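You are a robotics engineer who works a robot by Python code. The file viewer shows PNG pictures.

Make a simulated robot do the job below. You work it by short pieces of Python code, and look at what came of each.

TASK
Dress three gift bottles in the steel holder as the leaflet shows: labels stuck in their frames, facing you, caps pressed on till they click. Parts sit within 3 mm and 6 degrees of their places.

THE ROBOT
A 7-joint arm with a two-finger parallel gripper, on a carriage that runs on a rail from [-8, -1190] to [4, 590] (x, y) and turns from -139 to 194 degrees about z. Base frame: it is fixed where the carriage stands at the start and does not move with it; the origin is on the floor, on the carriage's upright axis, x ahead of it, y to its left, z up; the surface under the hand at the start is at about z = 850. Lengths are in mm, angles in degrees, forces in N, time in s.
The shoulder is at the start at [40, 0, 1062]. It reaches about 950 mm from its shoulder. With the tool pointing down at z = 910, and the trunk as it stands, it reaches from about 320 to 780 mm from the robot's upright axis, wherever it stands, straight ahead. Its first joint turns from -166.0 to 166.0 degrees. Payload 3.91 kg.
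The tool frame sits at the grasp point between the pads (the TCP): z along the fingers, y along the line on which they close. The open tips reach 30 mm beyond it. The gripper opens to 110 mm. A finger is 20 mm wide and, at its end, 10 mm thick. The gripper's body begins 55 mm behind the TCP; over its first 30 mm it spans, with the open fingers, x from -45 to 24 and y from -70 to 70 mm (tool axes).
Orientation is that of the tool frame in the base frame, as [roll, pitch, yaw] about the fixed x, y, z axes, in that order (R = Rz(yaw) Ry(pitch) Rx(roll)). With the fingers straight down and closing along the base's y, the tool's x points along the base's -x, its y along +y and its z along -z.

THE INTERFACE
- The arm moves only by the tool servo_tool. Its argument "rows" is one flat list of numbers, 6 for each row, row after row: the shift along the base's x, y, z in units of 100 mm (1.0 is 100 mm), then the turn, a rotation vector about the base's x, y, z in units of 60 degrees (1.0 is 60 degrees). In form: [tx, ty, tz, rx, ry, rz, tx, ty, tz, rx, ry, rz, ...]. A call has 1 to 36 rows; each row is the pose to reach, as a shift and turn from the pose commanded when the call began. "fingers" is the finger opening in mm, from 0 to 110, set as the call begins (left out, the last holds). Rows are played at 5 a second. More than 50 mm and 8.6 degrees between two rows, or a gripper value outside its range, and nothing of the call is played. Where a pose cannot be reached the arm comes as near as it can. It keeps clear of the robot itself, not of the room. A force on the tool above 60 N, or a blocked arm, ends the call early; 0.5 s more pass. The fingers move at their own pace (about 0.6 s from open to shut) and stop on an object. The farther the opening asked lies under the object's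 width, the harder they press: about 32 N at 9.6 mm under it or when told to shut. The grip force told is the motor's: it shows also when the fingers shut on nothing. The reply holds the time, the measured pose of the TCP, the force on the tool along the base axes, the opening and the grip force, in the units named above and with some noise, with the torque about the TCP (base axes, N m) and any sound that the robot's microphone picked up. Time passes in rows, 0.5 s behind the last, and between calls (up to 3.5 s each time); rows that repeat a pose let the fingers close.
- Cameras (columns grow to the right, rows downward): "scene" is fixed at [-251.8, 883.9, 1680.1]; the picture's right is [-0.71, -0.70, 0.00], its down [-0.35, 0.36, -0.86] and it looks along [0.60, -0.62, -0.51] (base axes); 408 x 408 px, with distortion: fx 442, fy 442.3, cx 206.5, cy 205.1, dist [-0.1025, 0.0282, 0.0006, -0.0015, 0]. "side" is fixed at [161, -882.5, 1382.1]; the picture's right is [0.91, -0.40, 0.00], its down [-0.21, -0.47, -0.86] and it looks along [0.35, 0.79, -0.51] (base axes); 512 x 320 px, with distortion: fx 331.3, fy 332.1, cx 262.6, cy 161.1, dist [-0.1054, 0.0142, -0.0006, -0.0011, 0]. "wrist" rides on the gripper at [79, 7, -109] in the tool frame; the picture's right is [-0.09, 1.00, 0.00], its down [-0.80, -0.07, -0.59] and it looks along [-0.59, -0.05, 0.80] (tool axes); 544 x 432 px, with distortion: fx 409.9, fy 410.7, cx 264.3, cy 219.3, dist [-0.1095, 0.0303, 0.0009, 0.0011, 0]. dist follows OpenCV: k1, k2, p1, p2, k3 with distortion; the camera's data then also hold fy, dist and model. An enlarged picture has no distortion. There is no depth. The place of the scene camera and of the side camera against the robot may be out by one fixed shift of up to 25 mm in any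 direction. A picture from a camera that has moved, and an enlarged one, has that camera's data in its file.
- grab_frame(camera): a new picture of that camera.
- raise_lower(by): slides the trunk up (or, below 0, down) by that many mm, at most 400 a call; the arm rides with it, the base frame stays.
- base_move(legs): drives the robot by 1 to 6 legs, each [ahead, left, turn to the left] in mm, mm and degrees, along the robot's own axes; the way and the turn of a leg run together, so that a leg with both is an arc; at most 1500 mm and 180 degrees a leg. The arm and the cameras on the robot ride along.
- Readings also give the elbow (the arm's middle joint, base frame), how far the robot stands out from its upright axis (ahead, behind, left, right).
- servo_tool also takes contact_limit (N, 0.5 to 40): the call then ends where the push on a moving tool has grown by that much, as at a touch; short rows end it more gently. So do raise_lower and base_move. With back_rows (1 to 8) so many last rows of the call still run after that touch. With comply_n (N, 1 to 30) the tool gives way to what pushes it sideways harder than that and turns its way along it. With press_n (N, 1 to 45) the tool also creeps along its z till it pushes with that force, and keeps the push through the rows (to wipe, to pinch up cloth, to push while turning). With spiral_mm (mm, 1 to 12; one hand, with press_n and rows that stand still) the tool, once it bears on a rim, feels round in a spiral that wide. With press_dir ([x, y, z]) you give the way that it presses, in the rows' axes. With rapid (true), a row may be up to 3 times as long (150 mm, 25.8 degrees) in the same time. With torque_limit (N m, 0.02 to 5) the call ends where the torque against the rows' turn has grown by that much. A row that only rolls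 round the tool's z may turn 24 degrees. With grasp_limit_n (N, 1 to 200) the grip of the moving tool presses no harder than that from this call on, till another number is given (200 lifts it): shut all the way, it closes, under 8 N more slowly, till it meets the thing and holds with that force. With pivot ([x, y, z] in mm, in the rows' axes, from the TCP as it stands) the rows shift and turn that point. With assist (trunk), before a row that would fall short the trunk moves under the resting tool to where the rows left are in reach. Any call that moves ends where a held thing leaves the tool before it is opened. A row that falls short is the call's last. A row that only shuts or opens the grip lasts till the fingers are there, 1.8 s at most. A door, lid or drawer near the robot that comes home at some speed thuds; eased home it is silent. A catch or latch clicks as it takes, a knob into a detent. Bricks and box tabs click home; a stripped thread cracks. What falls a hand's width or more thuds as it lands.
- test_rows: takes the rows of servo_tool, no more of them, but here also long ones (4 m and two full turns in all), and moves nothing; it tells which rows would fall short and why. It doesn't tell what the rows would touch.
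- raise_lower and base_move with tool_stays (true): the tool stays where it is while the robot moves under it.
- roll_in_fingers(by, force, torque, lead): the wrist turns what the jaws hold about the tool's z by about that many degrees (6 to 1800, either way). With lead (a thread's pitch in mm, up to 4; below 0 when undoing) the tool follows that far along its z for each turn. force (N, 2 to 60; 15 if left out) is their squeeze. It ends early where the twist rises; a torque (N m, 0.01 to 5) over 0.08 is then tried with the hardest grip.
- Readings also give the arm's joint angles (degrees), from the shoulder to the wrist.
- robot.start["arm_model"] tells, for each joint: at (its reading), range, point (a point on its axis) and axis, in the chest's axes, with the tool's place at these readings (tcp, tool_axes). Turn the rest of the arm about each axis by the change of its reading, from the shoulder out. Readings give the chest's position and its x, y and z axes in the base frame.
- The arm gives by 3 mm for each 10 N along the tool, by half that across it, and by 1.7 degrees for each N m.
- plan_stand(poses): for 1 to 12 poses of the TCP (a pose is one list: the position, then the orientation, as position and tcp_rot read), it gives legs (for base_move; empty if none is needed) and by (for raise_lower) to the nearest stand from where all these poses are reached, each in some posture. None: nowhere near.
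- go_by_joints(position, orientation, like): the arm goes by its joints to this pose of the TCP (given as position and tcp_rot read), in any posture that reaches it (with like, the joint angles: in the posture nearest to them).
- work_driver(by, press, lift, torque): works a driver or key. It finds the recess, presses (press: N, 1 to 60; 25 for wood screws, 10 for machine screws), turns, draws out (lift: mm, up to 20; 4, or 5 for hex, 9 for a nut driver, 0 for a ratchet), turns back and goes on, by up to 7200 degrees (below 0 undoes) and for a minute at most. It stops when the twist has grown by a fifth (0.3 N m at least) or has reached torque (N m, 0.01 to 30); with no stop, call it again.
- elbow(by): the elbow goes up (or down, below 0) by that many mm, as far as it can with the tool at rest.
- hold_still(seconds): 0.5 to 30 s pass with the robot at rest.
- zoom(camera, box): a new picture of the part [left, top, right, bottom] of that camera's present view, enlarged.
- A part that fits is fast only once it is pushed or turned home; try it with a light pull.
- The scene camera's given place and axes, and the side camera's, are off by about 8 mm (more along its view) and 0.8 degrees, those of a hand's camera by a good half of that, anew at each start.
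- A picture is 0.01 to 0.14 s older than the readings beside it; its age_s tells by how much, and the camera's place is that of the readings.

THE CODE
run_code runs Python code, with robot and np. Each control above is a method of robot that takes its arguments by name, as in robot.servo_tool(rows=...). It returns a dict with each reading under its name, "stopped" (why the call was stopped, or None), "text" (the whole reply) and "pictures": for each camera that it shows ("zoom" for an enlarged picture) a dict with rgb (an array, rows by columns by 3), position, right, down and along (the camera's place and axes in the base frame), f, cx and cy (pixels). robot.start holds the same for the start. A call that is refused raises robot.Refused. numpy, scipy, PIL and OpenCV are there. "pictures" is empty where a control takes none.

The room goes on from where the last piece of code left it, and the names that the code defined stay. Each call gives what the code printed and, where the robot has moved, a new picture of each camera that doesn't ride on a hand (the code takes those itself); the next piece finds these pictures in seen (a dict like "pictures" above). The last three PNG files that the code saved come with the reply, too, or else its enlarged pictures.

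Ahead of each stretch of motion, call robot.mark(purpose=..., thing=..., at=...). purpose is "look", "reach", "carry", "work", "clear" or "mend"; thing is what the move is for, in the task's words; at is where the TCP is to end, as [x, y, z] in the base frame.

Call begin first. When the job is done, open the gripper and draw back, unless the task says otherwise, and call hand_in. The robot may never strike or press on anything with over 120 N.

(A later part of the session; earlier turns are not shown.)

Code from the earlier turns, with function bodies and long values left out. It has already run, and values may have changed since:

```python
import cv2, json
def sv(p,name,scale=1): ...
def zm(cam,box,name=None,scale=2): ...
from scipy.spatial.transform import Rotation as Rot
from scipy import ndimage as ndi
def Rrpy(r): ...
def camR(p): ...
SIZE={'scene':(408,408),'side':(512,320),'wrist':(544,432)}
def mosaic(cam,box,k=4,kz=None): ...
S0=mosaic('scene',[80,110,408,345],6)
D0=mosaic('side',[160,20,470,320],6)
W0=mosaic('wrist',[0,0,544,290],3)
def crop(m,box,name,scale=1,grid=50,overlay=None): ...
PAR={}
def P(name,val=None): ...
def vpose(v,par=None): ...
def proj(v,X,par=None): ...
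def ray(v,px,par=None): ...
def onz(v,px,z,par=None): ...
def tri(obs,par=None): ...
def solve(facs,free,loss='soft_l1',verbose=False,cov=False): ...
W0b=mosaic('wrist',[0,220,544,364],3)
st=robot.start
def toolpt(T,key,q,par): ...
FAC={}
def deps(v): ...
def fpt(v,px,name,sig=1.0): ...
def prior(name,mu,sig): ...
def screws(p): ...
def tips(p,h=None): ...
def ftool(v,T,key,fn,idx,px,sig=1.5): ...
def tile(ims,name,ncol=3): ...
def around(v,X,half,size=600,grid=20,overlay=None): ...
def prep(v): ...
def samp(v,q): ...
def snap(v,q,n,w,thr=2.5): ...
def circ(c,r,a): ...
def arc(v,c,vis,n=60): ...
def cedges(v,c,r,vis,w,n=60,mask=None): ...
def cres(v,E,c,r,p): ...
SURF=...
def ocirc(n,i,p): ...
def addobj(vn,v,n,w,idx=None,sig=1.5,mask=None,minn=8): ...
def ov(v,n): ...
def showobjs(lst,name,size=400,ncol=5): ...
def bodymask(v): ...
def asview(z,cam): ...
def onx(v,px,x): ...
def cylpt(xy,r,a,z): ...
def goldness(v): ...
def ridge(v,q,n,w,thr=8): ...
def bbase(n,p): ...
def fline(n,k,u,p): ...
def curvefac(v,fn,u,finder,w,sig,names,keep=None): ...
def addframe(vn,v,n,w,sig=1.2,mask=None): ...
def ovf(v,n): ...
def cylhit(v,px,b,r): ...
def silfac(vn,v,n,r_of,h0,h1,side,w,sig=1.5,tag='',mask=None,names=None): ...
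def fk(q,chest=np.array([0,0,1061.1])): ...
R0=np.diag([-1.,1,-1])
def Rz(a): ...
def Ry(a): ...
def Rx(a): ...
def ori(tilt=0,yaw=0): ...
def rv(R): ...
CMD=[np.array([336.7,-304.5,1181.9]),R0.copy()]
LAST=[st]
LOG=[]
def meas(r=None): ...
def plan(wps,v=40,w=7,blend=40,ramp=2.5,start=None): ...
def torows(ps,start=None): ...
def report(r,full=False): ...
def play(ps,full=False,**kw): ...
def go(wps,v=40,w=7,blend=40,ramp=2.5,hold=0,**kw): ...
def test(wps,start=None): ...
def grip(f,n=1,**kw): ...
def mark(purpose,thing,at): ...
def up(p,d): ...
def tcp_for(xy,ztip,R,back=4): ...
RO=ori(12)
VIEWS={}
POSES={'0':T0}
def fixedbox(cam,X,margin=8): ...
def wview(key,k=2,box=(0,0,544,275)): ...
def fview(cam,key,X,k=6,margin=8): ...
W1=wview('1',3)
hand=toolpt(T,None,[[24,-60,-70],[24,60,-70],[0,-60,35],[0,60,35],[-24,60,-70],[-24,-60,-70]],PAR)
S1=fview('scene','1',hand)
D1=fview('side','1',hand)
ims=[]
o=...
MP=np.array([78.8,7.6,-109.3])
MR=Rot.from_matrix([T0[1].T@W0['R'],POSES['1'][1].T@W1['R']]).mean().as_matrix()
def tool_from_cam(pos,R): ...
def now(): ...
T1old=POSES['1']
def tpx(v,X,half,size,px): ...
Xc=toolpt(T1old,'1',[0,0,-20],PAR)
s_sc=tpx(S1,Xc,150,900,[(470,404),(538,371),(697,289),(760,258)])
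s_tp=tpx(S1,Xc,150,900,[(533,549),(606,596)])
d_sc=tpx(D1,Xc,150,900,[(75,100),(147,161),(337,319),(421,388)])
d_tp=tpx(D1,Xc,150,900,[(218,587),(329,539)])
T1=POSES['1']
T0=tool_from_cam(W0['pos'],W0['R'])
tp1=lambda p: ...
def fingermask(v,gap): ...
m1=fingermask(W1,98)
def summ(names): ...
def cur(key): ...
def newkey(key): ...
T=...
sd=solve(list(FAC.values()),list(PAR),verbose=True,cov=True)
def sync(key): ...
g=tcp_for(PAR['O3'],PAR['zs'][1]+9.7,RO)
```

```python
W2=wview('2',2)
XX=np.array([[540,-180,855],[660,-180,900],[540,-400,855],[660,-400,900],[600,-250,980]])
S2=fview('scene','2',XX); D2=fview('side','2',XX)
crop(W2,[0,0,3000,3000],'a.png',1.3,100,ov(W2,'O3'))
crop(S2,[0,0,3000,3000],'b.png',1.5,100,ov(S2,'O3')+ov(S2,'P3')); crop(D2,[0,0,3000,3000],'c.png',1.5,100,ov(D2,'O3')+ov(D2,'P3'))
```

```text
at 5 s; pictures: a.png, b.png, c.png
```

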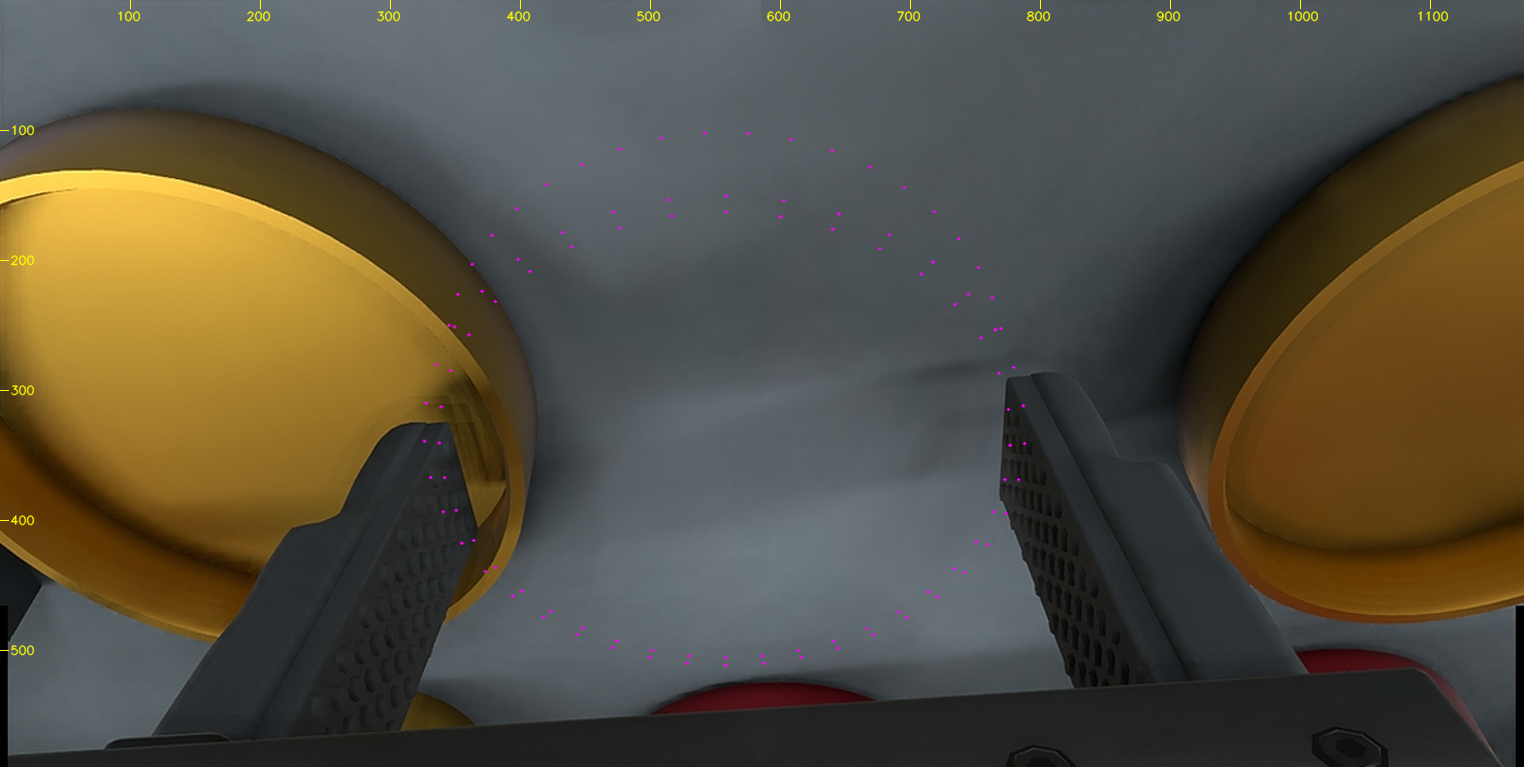

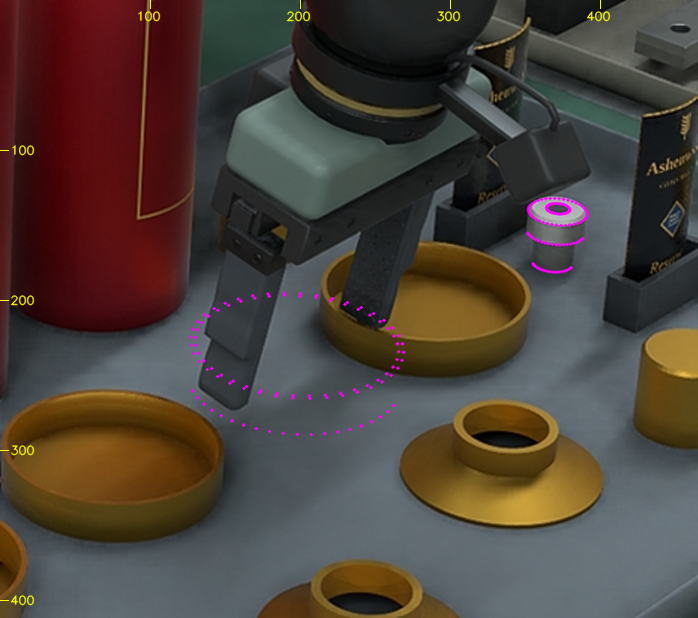

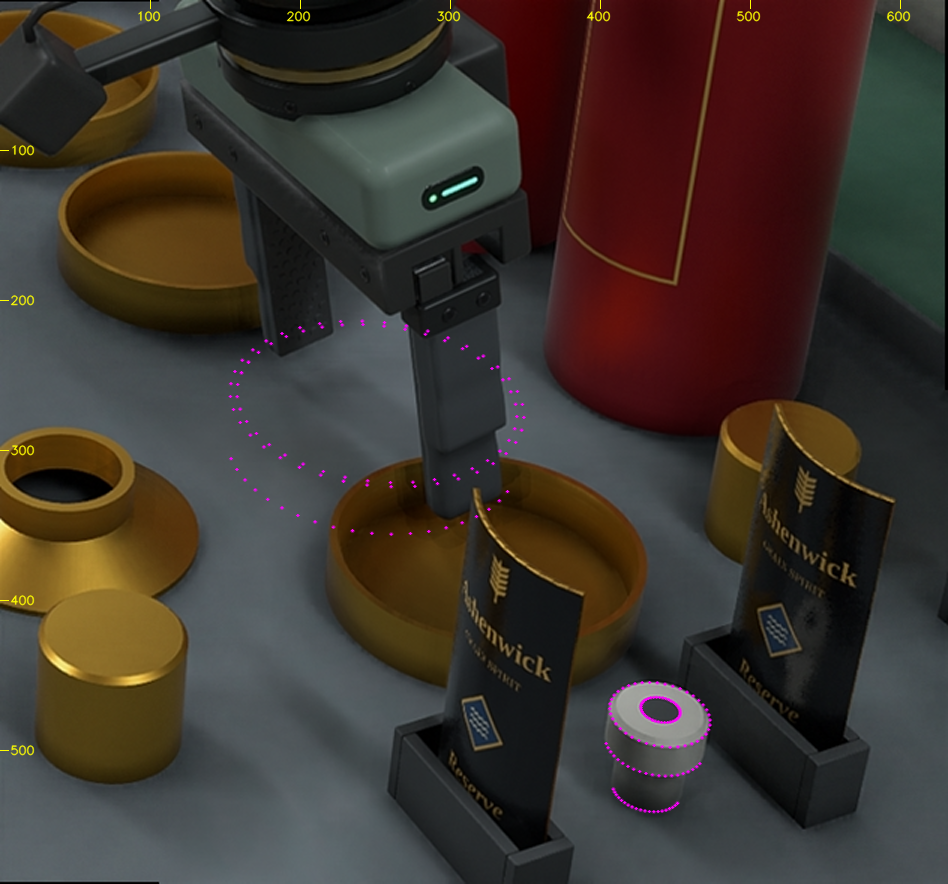

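```python
T2=POSES['2']
o3=tri([(S2,(426/1.5,283/1.5)),(D2,(487/1.5,553/1.5))]); print(o3)
# keep old O3 factors under another name
SURF['Oa']=1; P('Oa',o3[0][:2])
for w in (5,2.5):
    addobj('S2',S2,'Oa',w); addobj('D2',D2,'Oa',w); addobj('W2',W2,'Oa',w+3,[0,1],sig=2.5,mask=fingermask(W2,82)); addobj('W2',W2,'O2',w+3,[0,1],sig=2.5,mask=fingermask(W2,82))
    sd=solve(list(FAC.values()),['Oa','dv_2'],verbose=True,cov=True)
summ(['Oa','dv_2']); print(cur('2')[0],CMD[0],meas()[0],T2[0])
tp=toolpt(T2,'2',tips(PAR,41.7),PAR); print(tp, PAR['zs'][1]+PAR['dO'][2])
ims=[]
for v in (S2,D2):
    o=[(proj(v,toolpt(T2,'2',np.vstack([screws(PAR),tips(PAR,41.7)]),PAR)),(0,255,255))]+ov(v,'Oa')
    ims.append(around(v,[600,-290,880],140 if v is S2 else 170,950,20,o))
tile(ims,'b.png',2)
print(LOG[-2][1]['text']);print(LOG[-1][1]['text'])
```

```text
(array([ 592.26, -331.05,  872.86]), [1.84, 1.84])
cost 243.0 n 370 rms 1.39
cost 100.7 n 361 rms 0.82
Oa [ 592.35 -329.  ] [0.08 0.1 ]
dv_2 [ 0.02 -0.01  0.09 -0.04 -0.08 -0.08] [0.2  0.12 0.19 0.06 0.08 0.06]
[ 599.3  -254.04  893.15] [ 597.1  -255.08  894.08] [ 598.5 -255.1  894.2] [ 599.28 -254.03  893.07]
[[ 596.02 -295.85  861.95]
 [ 615.02 -295.85  866.01]
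 [ 596.11 -212.45  861.65]
 [ 615.11 -212.45  865.71]] 871.9092785838438
time_s: 4.3
position: [598.5, -255.1, 894.2]
tcp_rot: [-179.8, 12.0, -180.0]
force: [0.3, -1.3, -0.3]
moment: [0.01, -0.02, 0.01]
finger_gap: 98.2
gripper_force: 0.3
joint angles: [36.3, 43.9, 14.7, 90.1, -8.3, 36.4, -20.3]
elbow: [278.6, -164.0, 1310.2]
joints allow a turn about the tool's z of: [240.0, -190.0]
trunk travel left (down, up): [-507.0, 83.0]
robot x, y, heading: [0.0, -1.1, 0.2]
stands out: [631.0, 209.0, 800.0, 1401.0]
chest position: [0.1, 0.8, 1061.0]
chest axes: [[1.0, 0.0, 0.0], [0.0, 1.0, 0.0], [0.0, 0.0, 1.0]]
time_s: 5.0
position: [598.5, -255.1, 894.2]
tcp_rot: [-179.8, 12.0, -180.0]
force: [-0.3, -0.5, 0.3]
mean force: [0.08, 0.19, -0.11]
moment: [0.02, 0.02, -0.01]
finger_gap: 81.9
gripper_force: 0.1
joint angles: [36.3, 44.0, 14.7, 90.1, -8.3, 36.4, -20.3]
elbow: [278.6, -164.0, 1310.2]
joints allow a turn about the tool's z of: [240.0, -190.0]
trunk travel left (down, up): [-507.0, 83.0]
robot x, y, heading: [0.0, -1.1, 0.2]
stands out: [631.0, 209.0, 800.0, 1401.0]
chest position: [0.1, 0.8, 1061.0]
chest axes: [[1.0, 0.0, 0.0], [0.0, 1.0, 0.0], [0.0, 0.0, 1.0]]
at 5 s; pictures: b.png
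```

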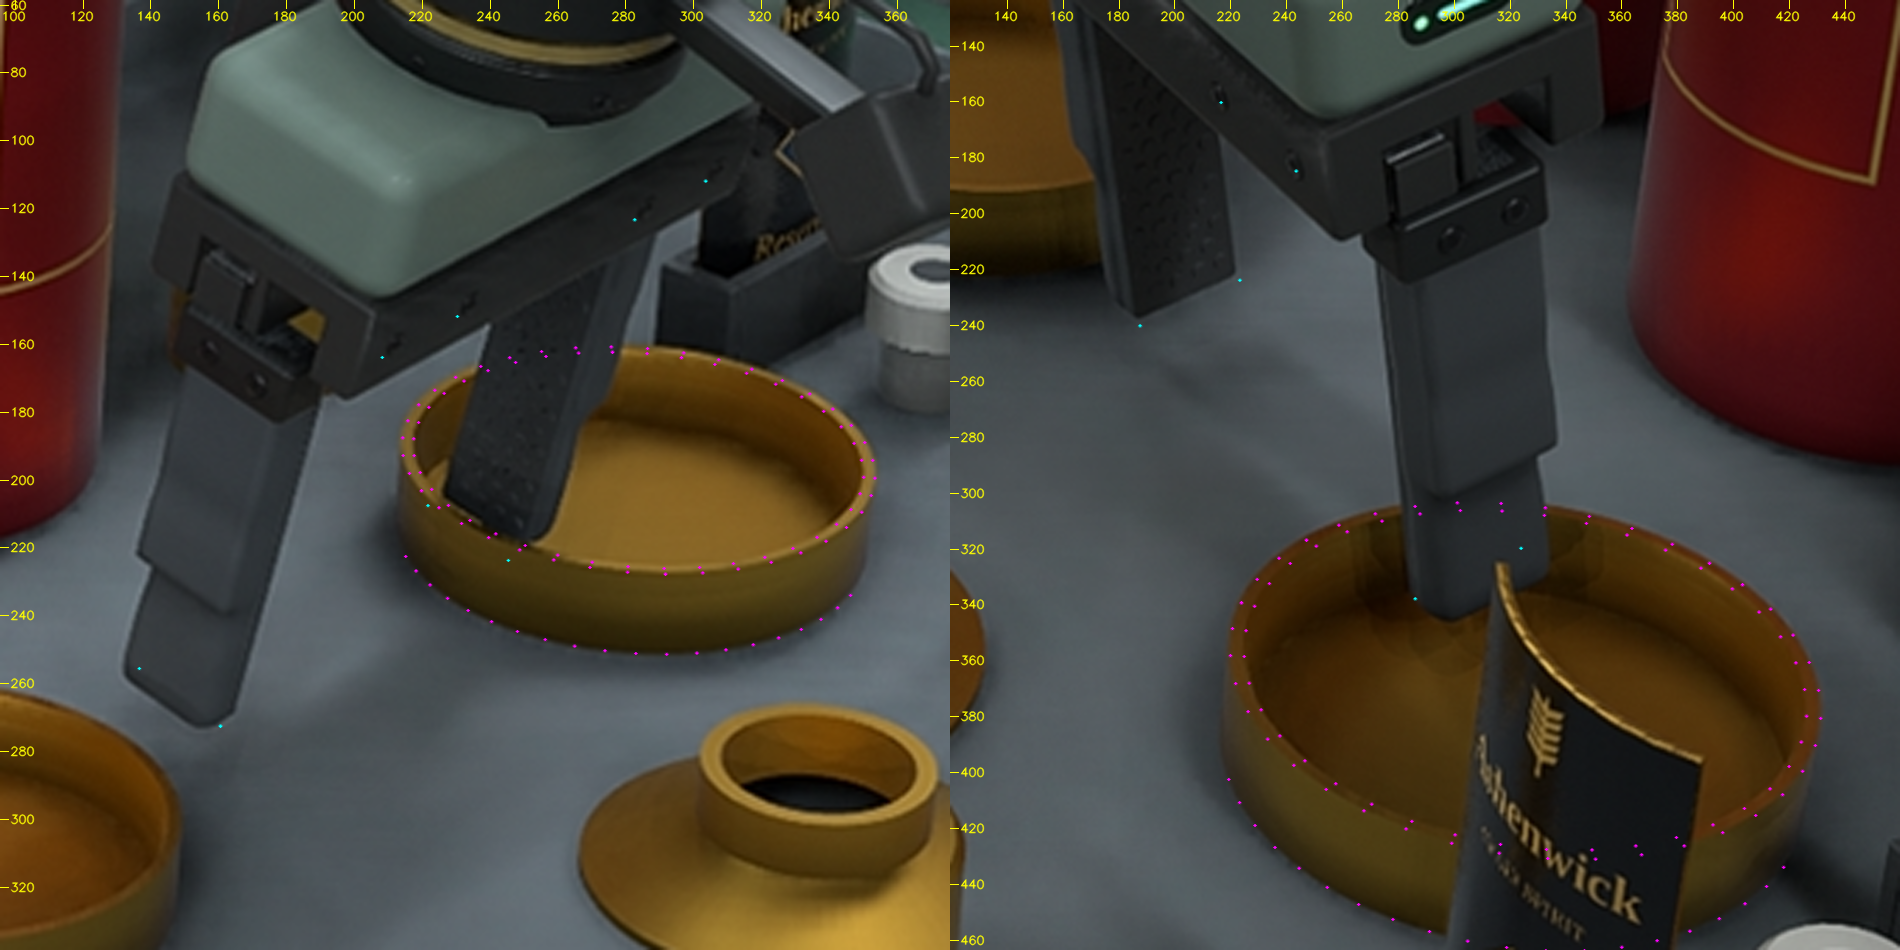

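```python
Xc=[600,-290,880]
s_sc=tpx(S2,Xc,140,950,[(393,345),(466,305),(645,209),(716,169)]); s_tp=tpx(S2,Xc,140,950,[(444,496),(522,545)])
d_sc=tpx(D2,Xc,170,950,[(269,93),(345,163)]); d_tp=tpx(D2,Xc,170,950,[(189,318),(286,273)])
tp2=lambda p:tips(p,p['tg'][6]-14.05)
FAC['ss2']=ftool(S2,T2,'2',screws,[3,2,1,0],s_sc); FAC['st2']=ftool(S2,T2,'2',tp2,[1,0],s_tp)
FAC['ds2']=ftool(D2,T2,'2',screws,[1,0],d_sc); FAC['dt2']=ftool(D2,T2,'2',tp2,[2,3],d_tp)
for k in list(FAC):
    if k.startswith('c_W2') or k.startswith('c_D2_Oa') or k.startswith('c_S2_Oa'): del FAC[k]
sd=solve(list(FAC.values()),['dv_2'],verbose=True,cov=True); summ(['dv_2'])
P('Oa',tri([(S2,tpx(S2,Xc,140,950,[(637,459)])[0]),(D2,tpx(D2,Xc,170,950,[(570,668)])[0])])[0][:2]); print(PAR['Oa'])
crop(W2,[0,0,3000,3000],'a.png',1.5,100,ov(W2,'Oa')+ov(W2,'O2')+[(proj(W2,toolpt(T2,'2',tp2(PAR),PAR)),(0,255,255))])
showobjs([(S2,'Oa'),(D2,'Oa'),(S2,'O2'),(D2,'O2'),(S2,'K2'),(D2,'C1')],'b.png',500,3)
```

```text
cost 7.3 n 26 rms 0.89
dv_2 [-1.01 -0.95  2.08 -0.02 -0.01 -0.04] [0.29 0.31 0.31 0.07 0.07 0.07]
[ 592.09 -328.33]
at 5 s; pictures: a.png, b.png
```

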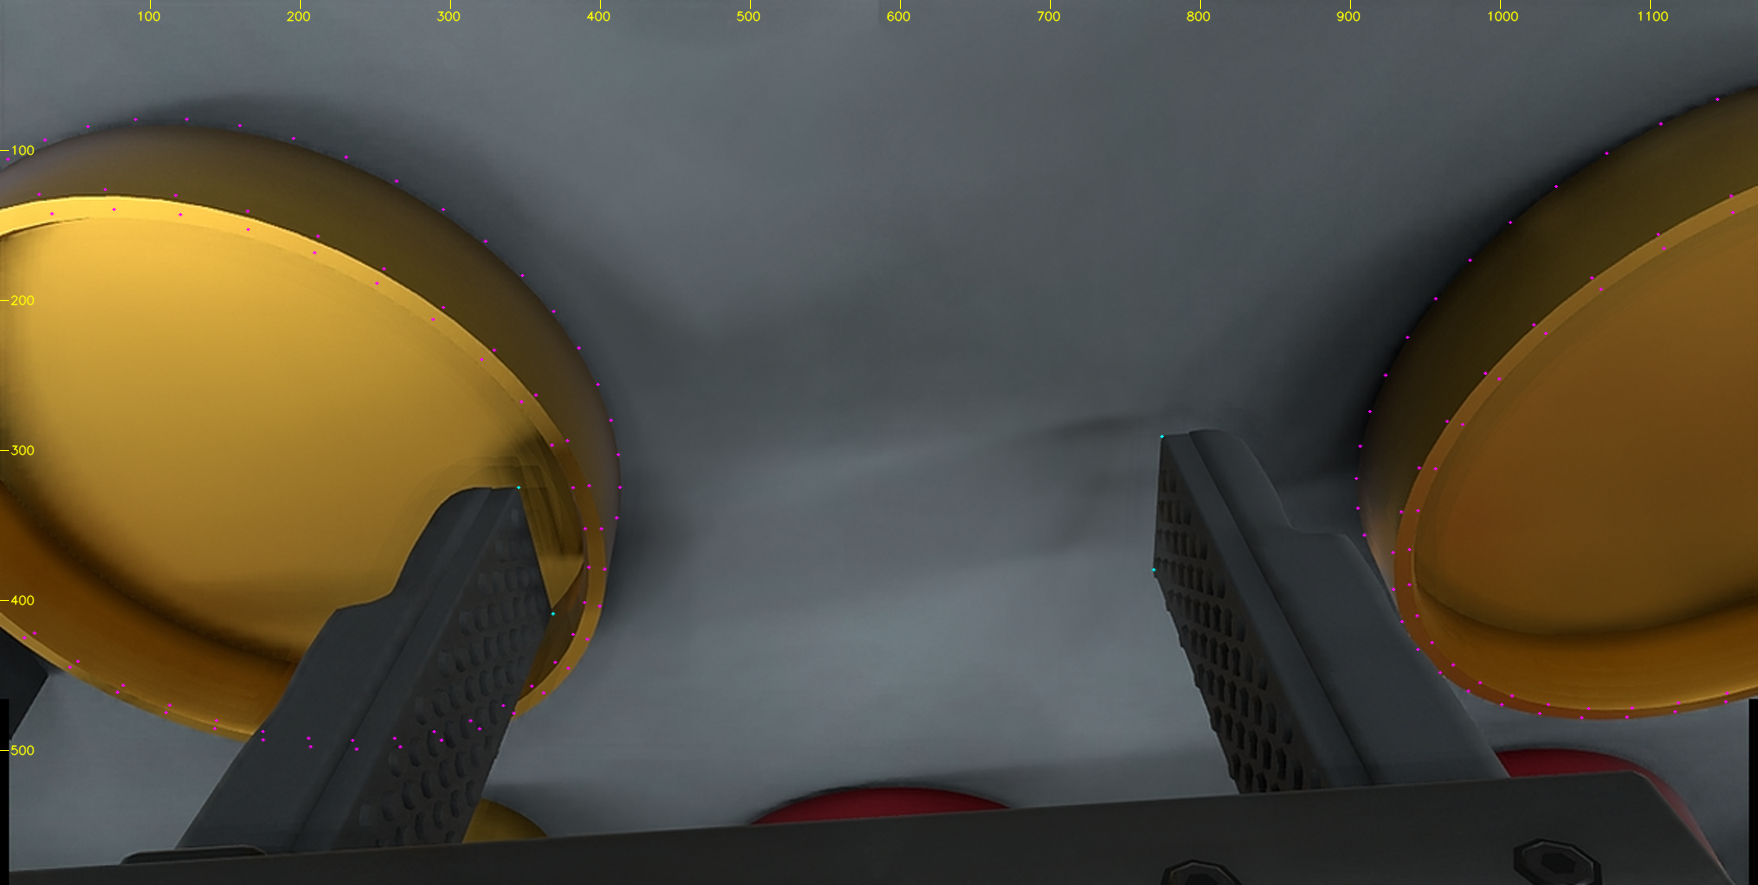

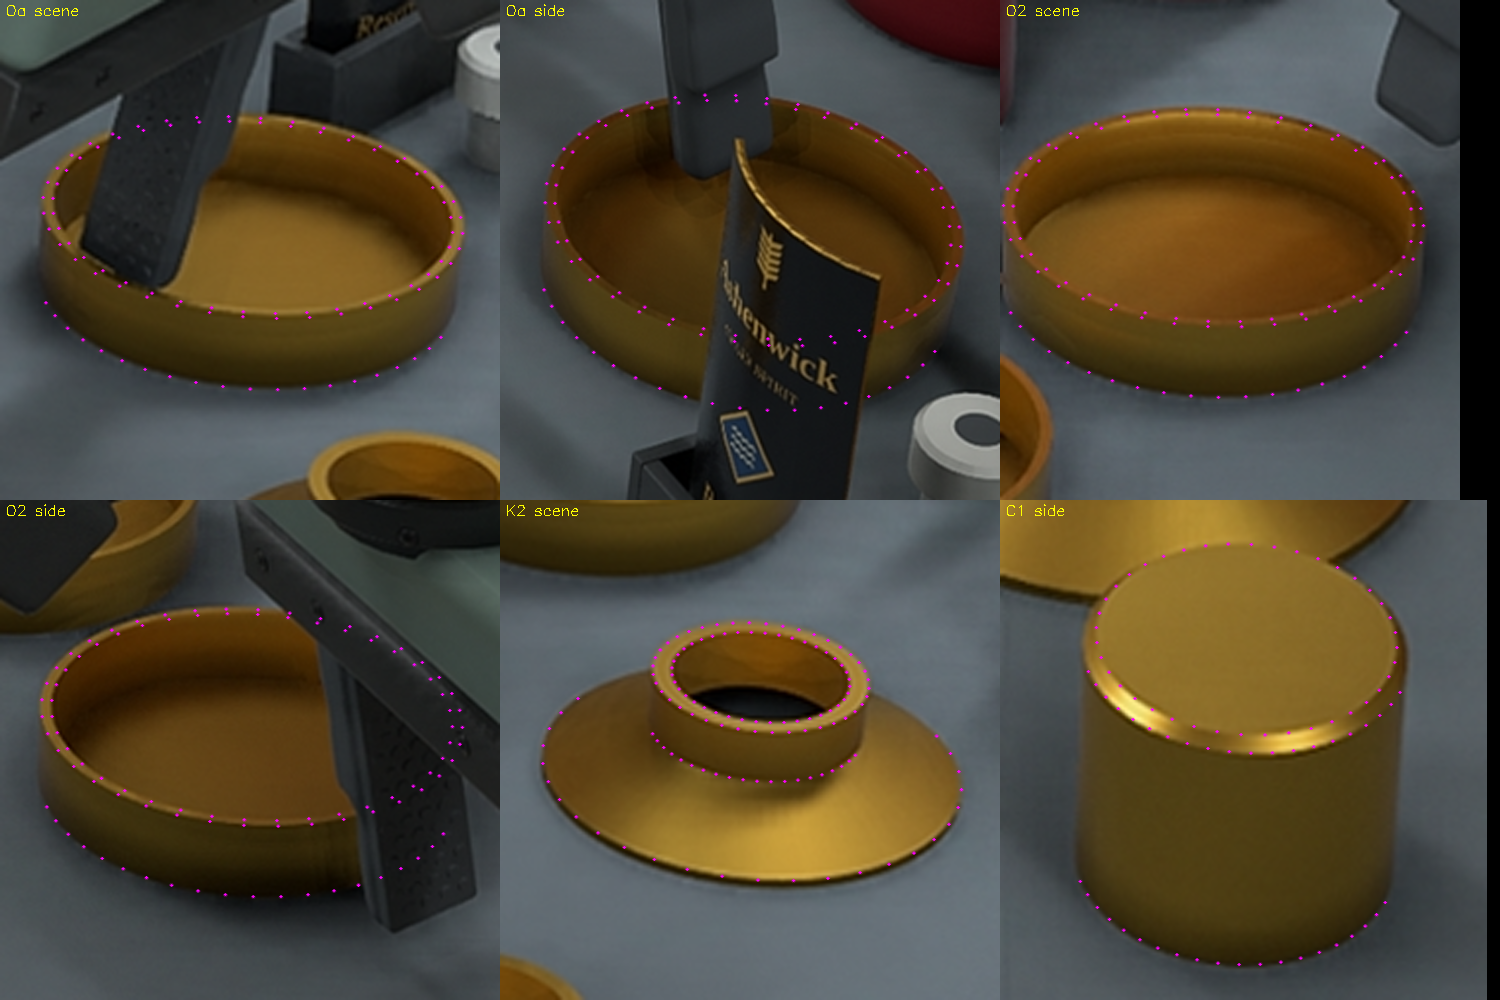

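```python
READ={'0':meas(st),'1':meas(LOG[0][1]),'2':meas(LOG[2][1])}
def dvprior(key,s=0.6):
    m=READ[key];T=POSES[key]; FAC['p_dv'+key]=prior('dv_'+key,np.r_[(m[0]-T[0])*0.7,rv(m[1]@T[1].T)/2],[s,s,s,.08,.08,.08])
for k in '012': dvprior(k,0.8)
m2=fingermask(W2,82)
for w in (5,3,2):
    addobj('S2',S2,'Oa',min(w,3)); addobj('D2',D2,'Oa',min(w,3)); addobj('W2',W2,'Oa',w+1,[0,1],sig=2.5,mask=m2); addobj('W2',W2,'O2',w+1,[0,1],sig=2.5,mask=m2)
    sd=solve(list(FAC.values()),list(PAR),verbose=True,cov=True)
summ([n for n in PAR if not n.startswith('pt_')])
for k in '012': print(k,'vis-read',cur(k)[0]-READ[k][0],rv(cur(k)[1]@READ[k][1].T),'vis-cam',PAR['dv_'+k])
for k in ('ws','wt','ds','dt','ss','st','ss1','st1','ds1','dt1','wt1','ss2','st2','ds2','dt2'): print(k,FAC[k][0](PAR))
tp=toolpt(T2,'2',tips(PAR,41.7),PAR); print(tp, PAR['zs'][1]+PAR['dO'][2])
crop(W2,[0,0,3000,3000],'a.png',1.5,100,ov(W2,'Oa')+ov(W2,'O2')+[(proj(W2,toolpt(T2,'2',tp2(PAR),PAR)),(0,255,255))])
```

```text
cost 460.7 n 7320 rms 0.38
cost 455.7 n 7317 rms 0.37
cost 415.9 n 7307 rms 0.35
cam_scene [-9.27  0.7  -8.4   0.69 -0.62 -0.13] [2.3  0.96 4.58 0.02 0.08 0.04]
cam_side [-0.79 -6.27 18.02 -0.14  0.45 -0.07] [1.25 0.7  2.4  0.01 0.08 0.05]
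cam_wrist [ 2.01  6.26 -5.    0.38 -0.33 -0.22] [0.13 0.34 0.66 0.07 0.06 0.05]
dv_0 [ 1.13 -0.5  -0.7  -0.02 -0.02  0.01] [0.84 0.63 0.68 0.05 0.07 0.06]
tg [ 23.2  -63.86  45.83  25.12   9.68  30.03  55.72] [0.24 0.57 0.18 0.11 0.12 0.4  0.23]
zs [850.57 854.41 862.04] [0.86 0.85 0.85]
dP [ 4.88 26.37 12.47 24.86 15.38  8.67] [0.03 0.12 0.05 0.12 0.12 0.08]
dC [17.91 33.81 19.65 32.54] [0.07 0.14 0.1  0.14]
dK [20.39 16.8  22.18 11.25 39.81  1.35] [0.07 0.07 0.1  0.11 0.13 0.11]
dR [20.31 16.25 12.25] [0.08 0.07 0.09]
dO [43.46 41.39 16.9 ] [0.13 0.13 0.09]
dH [49.05 44.51  5.63] [0.16 0.15 0.1 ]
P1 [ 362.63 -247.4 ] [0.8 0.6]
P2 [ 377.97 -515.74] [0.86 0.94]
P3 [ 586.83 -413.29] [0.67 0.72]
C1 [ 469.77 -337.77] [0.66 0.6 ]
C2 [ 496.72 -480.51] [0.71 0.84]
C3 [ 686.82 -337.98] [0.78 0.67]
K1 [ 465.16 -122.52] [0.68 0.71]
K2 [ 498.18 -254.27] [0.62 0.56]
K3 [650.36 168.22] [0.94 1.42]
R1 [421.9  254.35] [1.04 1.65]
R2 [410.87 136.14] [0.93 1.34]
R3 [503.83  23.82] [0.75 1.03]
O1 [604.24 -25.75] [0.73 0.93]
O2 [ 603.54 -140.29] [0.66 0.69]
O3 [ 602.84 -254.79] [0.64 0.58]
H1 [522.13 418.12] [1.18 2.1 ]
H2 [521.29 303.64] [1.05 1.79]
H3 [520.71 189.08] [0.91 1.47]
B1 [713.59 -26.44] [0.87 0.97]
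B2 [ 712.84 -141.04] [0.82 0.77]
B3 [ 712.2  -255.47] [0.8  0.65]
dB [ 38.3  184.5   14.7  209.    11.33 239.97  36.    13.8  197.  ] [1.   1.   1.   1.   0.16 0.72 1.   1.   1.  ]
dF [ 39.82  35.09  54.22 153.79] [0.15 0.14 0.22 0.47]
fB1 [204.67] [0.3]
fB2 [139.49] [0.4]
fB3 [189.76] [0.24]
dv_1 [-0.85  0.12 -0.36  0.01  0.01  0.  ] [0.58 0.57 0.57 0.06 0.07 0.06]
dv_2 [-0.98 -0.96  1.41  0.03  0.03 -0.08] [0.59 0.57 0.66 0.06 0.08 0.07]
Oa [ 592.88 -328.37] [0.64 0.6 ]
0 vis-read [ 1.05 -0.68  0.25] [-0.05 -0.08 -0.  ] vis-cam [ 1.13 -0.5  -0.7  -0.02 -0.02  0.01]
1 vis-read [-0.24  1.22 -0.67] [0.04 0.07 0.02] vis-cam [-0.85  0.12 -0.36  0.01  0.01  0.  ]
2 vis-read [-0.2   0.11  0.28] [ 0.06  0.05 -0.02] vis-cam [-0.98 -0.96  1.41  0.03  0.03 -0.08]
ws [-0.02  0.22  0.07  0.08  0.06  0.15 -0.08 -0.07]
wt [-0.41  0.03 -0.39  0.43  0.13  0.45  0.14 -0.63]
ds [-0.24 -0.37 -0.01 -0.71 -0.26 -0.18 -0.32 -0.38]
dt [-0.33 -0.57  0.02 -1.21]
ss [-0.    0.22  0.08  0.24 -0.09  0.18  0.06 -0.36]
st [-0.19 -0.64 -1.01 -0.1 ]
ss1 [-0.4   0.4  -0.55  0.03 -0.6   0.09 -0.47 -0.3 ]
st1 [-0.7  -0.09 -0.8   0.01]
ds1 [-0.37  0.88 -0.13  0.68 -0.14  0.3  -0.15  0.32]
dt1 [0.2  0.53 0.09 0.44]
wt1 [-0.16 -0.18 -0.08  0.41 -0.3  -0.03 -0.18 -0.52]
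ss2 [-0.13  0.29  0.27  0.15 -0.09  0.16 -0.09  0.46]
st2 [-1.05  0.19 -0.62  1.26]
ds2 [ 0.07  0.97 -0.14  0.65]
dt2 [-0.43  0.69  0.24  0.61]
[[ 595.   -296.76  863.2 ]
 [ 613.95 -296.77  867.21]
 [ 595.08 -213.36  863.  ]
 [ 614.03 -213.37  867.01]] 871.3029507331357
at 5 s; pictures: a.png
```

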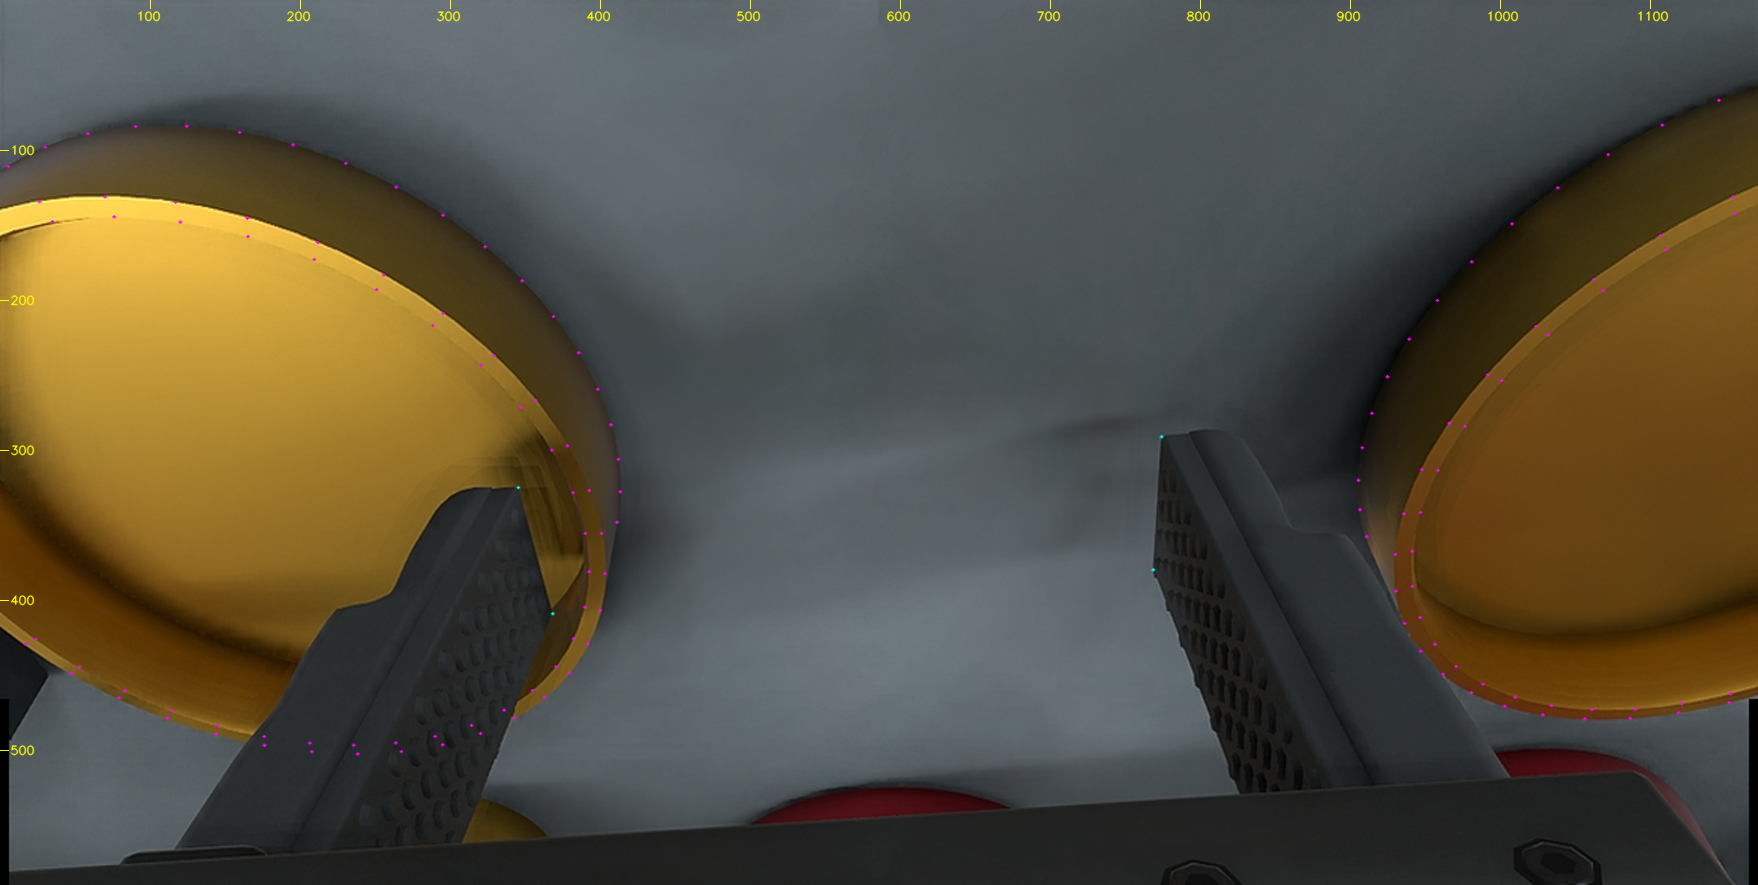

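```python
def newkey(key):
    POSES[key]=now(); READ[key]=meas(); P('dv_'+key,np.r_[READ[key][0]-POSES[key][0],0,0,0]); dvprior(key)
def dvprior(key,s=0.6):
    m=READ[key];T=POSES[key]; FAC['p_dv'+key]=prior('dv_'+key,np.r_[(m[0]-T[0])*0.85,rv(m[1]@T[1].T)*0.6],[s,s,s,.08,.08,.08])
sync('2')
RO=ori(6)
g=tcp_for(PAR['Oa'],PAR['zs'][1]+4.0,RO,8); print(g)
mark('mend','coaster',g)
go([(up(CMD[0],22)+[0,-2,0],ori(10),8),(up(g,28),RO,10),(up(g,18),RO)],v=25,fingers=94)
W3=wview('3',2)
for w in (6,3):
    addobj('W3',W3,'Oa',w,[0,1],sig=2.5,mask=fingermask(W3,94)); sd=solve(list(FAC.values()),['dv_3'],verbose=True,cov=True)
print(cur('3')[0]-READ['3'][0]); sync('3')
crop(W3,[0,0,3000,3000],'a.png',1.3,100,ov(W3,'Oa'))
```

```text
sync [1.2 0.1 0.4] [-0.13  0.05 -0.06]
[ 590.58 -328.37  888.24]
t 6.6 pos [ 591.1 -328.6  907.1] err [ 0.52 -0.23  0.86] [ 0.1  -0.2  -0.09] F [-0.2, 0.6, -0.1] M [0.04, -0.02, -0.02] gap 94.2 grip 0.1 q [40, 49, 13, 78, -9, 50, -26] stop None
   extra {"joints allow a turn about the tool's z of": [230.0, -170.0]}
cost 26.6 n 123 rms 0.81
cost 3.9 n 125 rms 0.26
[-0.71  0.17 -0.79]
sync [-0.19 -0.06  0.07] [ 0.05 -0.18 -0.1 ]
at 7 s; pictures: scene, side, a.png
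```

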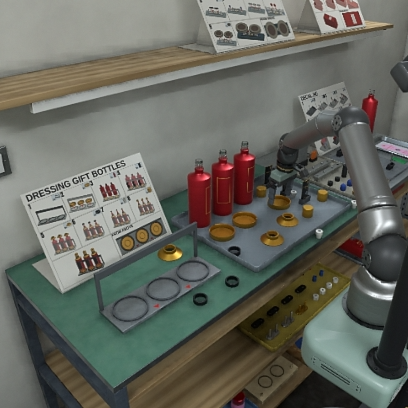

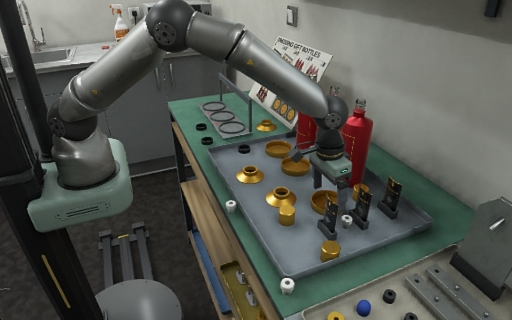

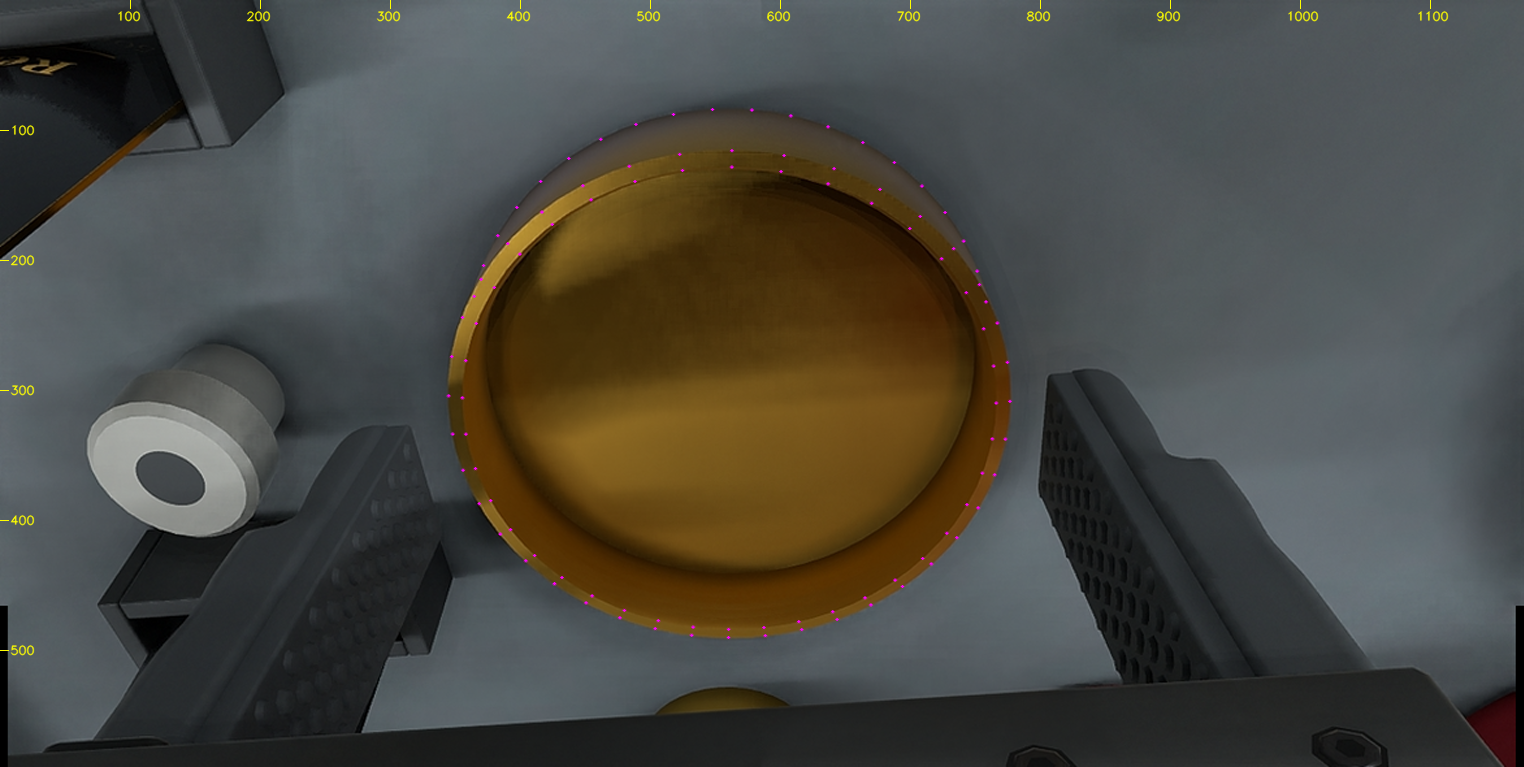

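```python
go([(g,RO)],v=20)
r=grip(83,2,grasp_limit_n=7)
def quick(name='a.png',box=(0,0,544,275),scale=2):
    z=zm('wrist',box); sv(z,name,scale); return z
z=quick()
```

```text
t 7.9 pos [ 591.3 -328.2  887.9] err [ 0.72  0.17 -0.34] [ 0.1  -0.2  -0.09] F [-0.5, 0.2, -0.1] M [0.02, 0.0, -0.03] gap 94.2 grip 0.1 q [40, 50, 13, 78, -9, 48, -26] stop None
   extra {"joints allow a turn about the tool's z of": [230.0, -170.0]}
t 9.0 pos [ 591.2 -328.2  887.8] err [ 0.62  0.17 -0.44] [-0.  -0.2 -0.1] F [-0.1, 0.2, 0.3] M [0.03, 0.0, 0.01] gap 87.1 grip 4.4 q [40, 50, 13, 78, -9, 48, -26] stop None
   extra {'mean force': [0.04, 0.02, -0.28], "joints allow a turn about the tool's z of": [230.0, -170.0]}
at 9 s; pictures: scene, side, a.png
```

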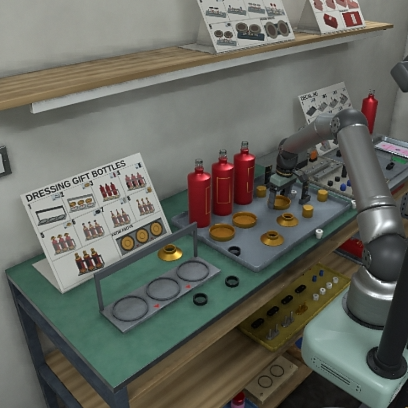

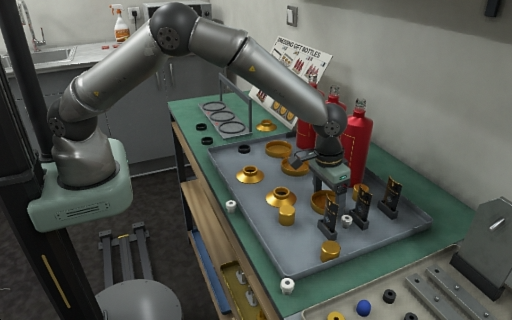

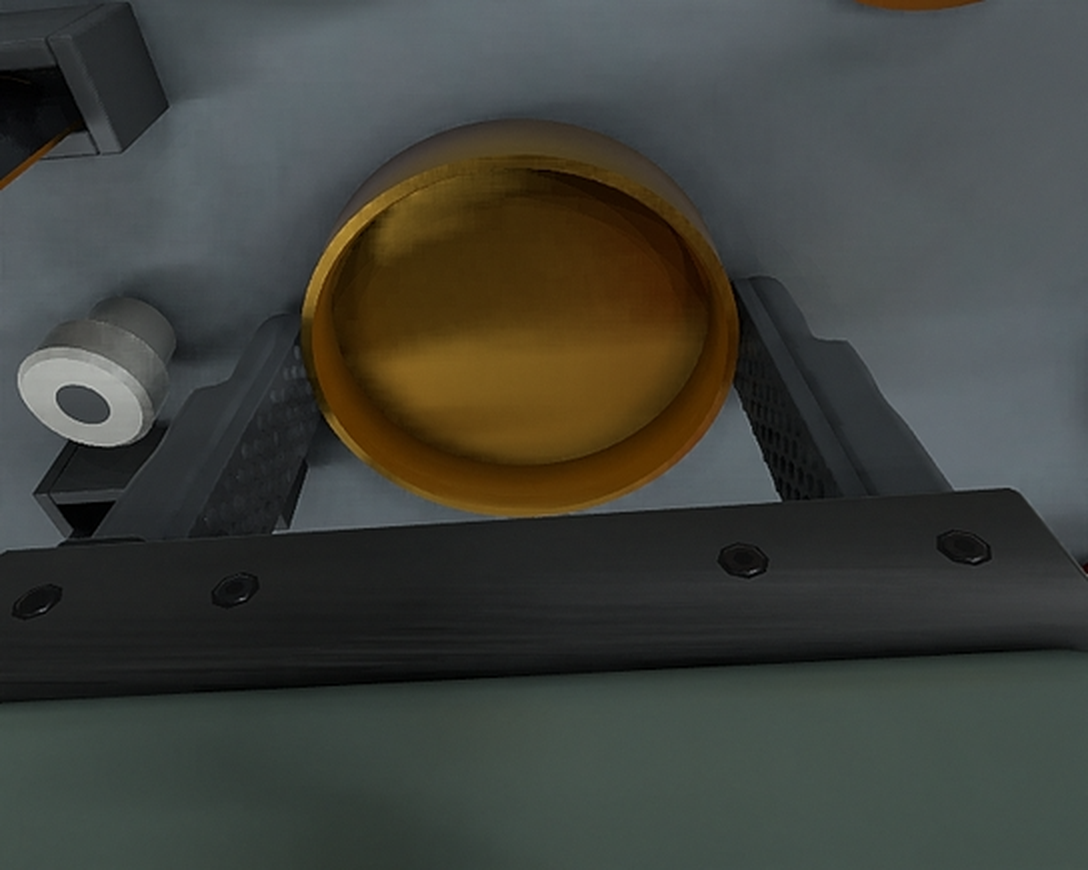

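```python
GO=g-np.r_[PAR['Oa'],PAR['zs'][1]]   # TCP relative to the coaster's bottom centre
print(GO)
t=np.r_[PAR['H1'],PAR['zs'][2]]+GO
mark('carry','coaster',t)
go([(up(g,55),RO,30),([490,40,945],RO,90),([490,360,940],RO,50),(up(t,22),RO)],v=42)
W4=wview('4',2)
def boxpts(c,r,h): return np.array([[c[0]+a*r,c[1]+b*r,c[2]+z] for a in(-1,1) for b in(-1,1) for z in(0,h)])
XX=boxpts([*PAR['H1'],860],50,140)
S4=fview('scene','4',XX,6,2); D4=fview('side','4',XX,6,2)
crop(W4,[0,0,3000,3000],'a.png',1.3,100,ov(W4,'H1')+ov(W4,'H2'))
T=POSES['4']
tile([crop(v,[0,0,3000,3000],None,s,50,ov(v,'H1')+[(proj(v,toolpt(T,'4',np.vstack([screws(PAR),tips(PAR,44.2)]),PAR)),(0,255,255))]) for v,s in((S4,2),(D4,2.5))],'b.png',2)
```

```text
[-2.3   0.   33.84]
t 13.9 pos [519.3 418.7 918.9] err [-0.53  0.58  1.03] [ 0.1   0.2  -0.09] F [0.0, 0.2, -0.5] M [-0.03, 0.02, 0.02] gap 87.1 grip 5.1 q [-34, 47, 13, 78, -17, 52, 53] stop None
   extra {"joints allow a turn about the tool's z of": [160.0, -250.0]}
at 14 s; pictures: scene, side, a.png
```

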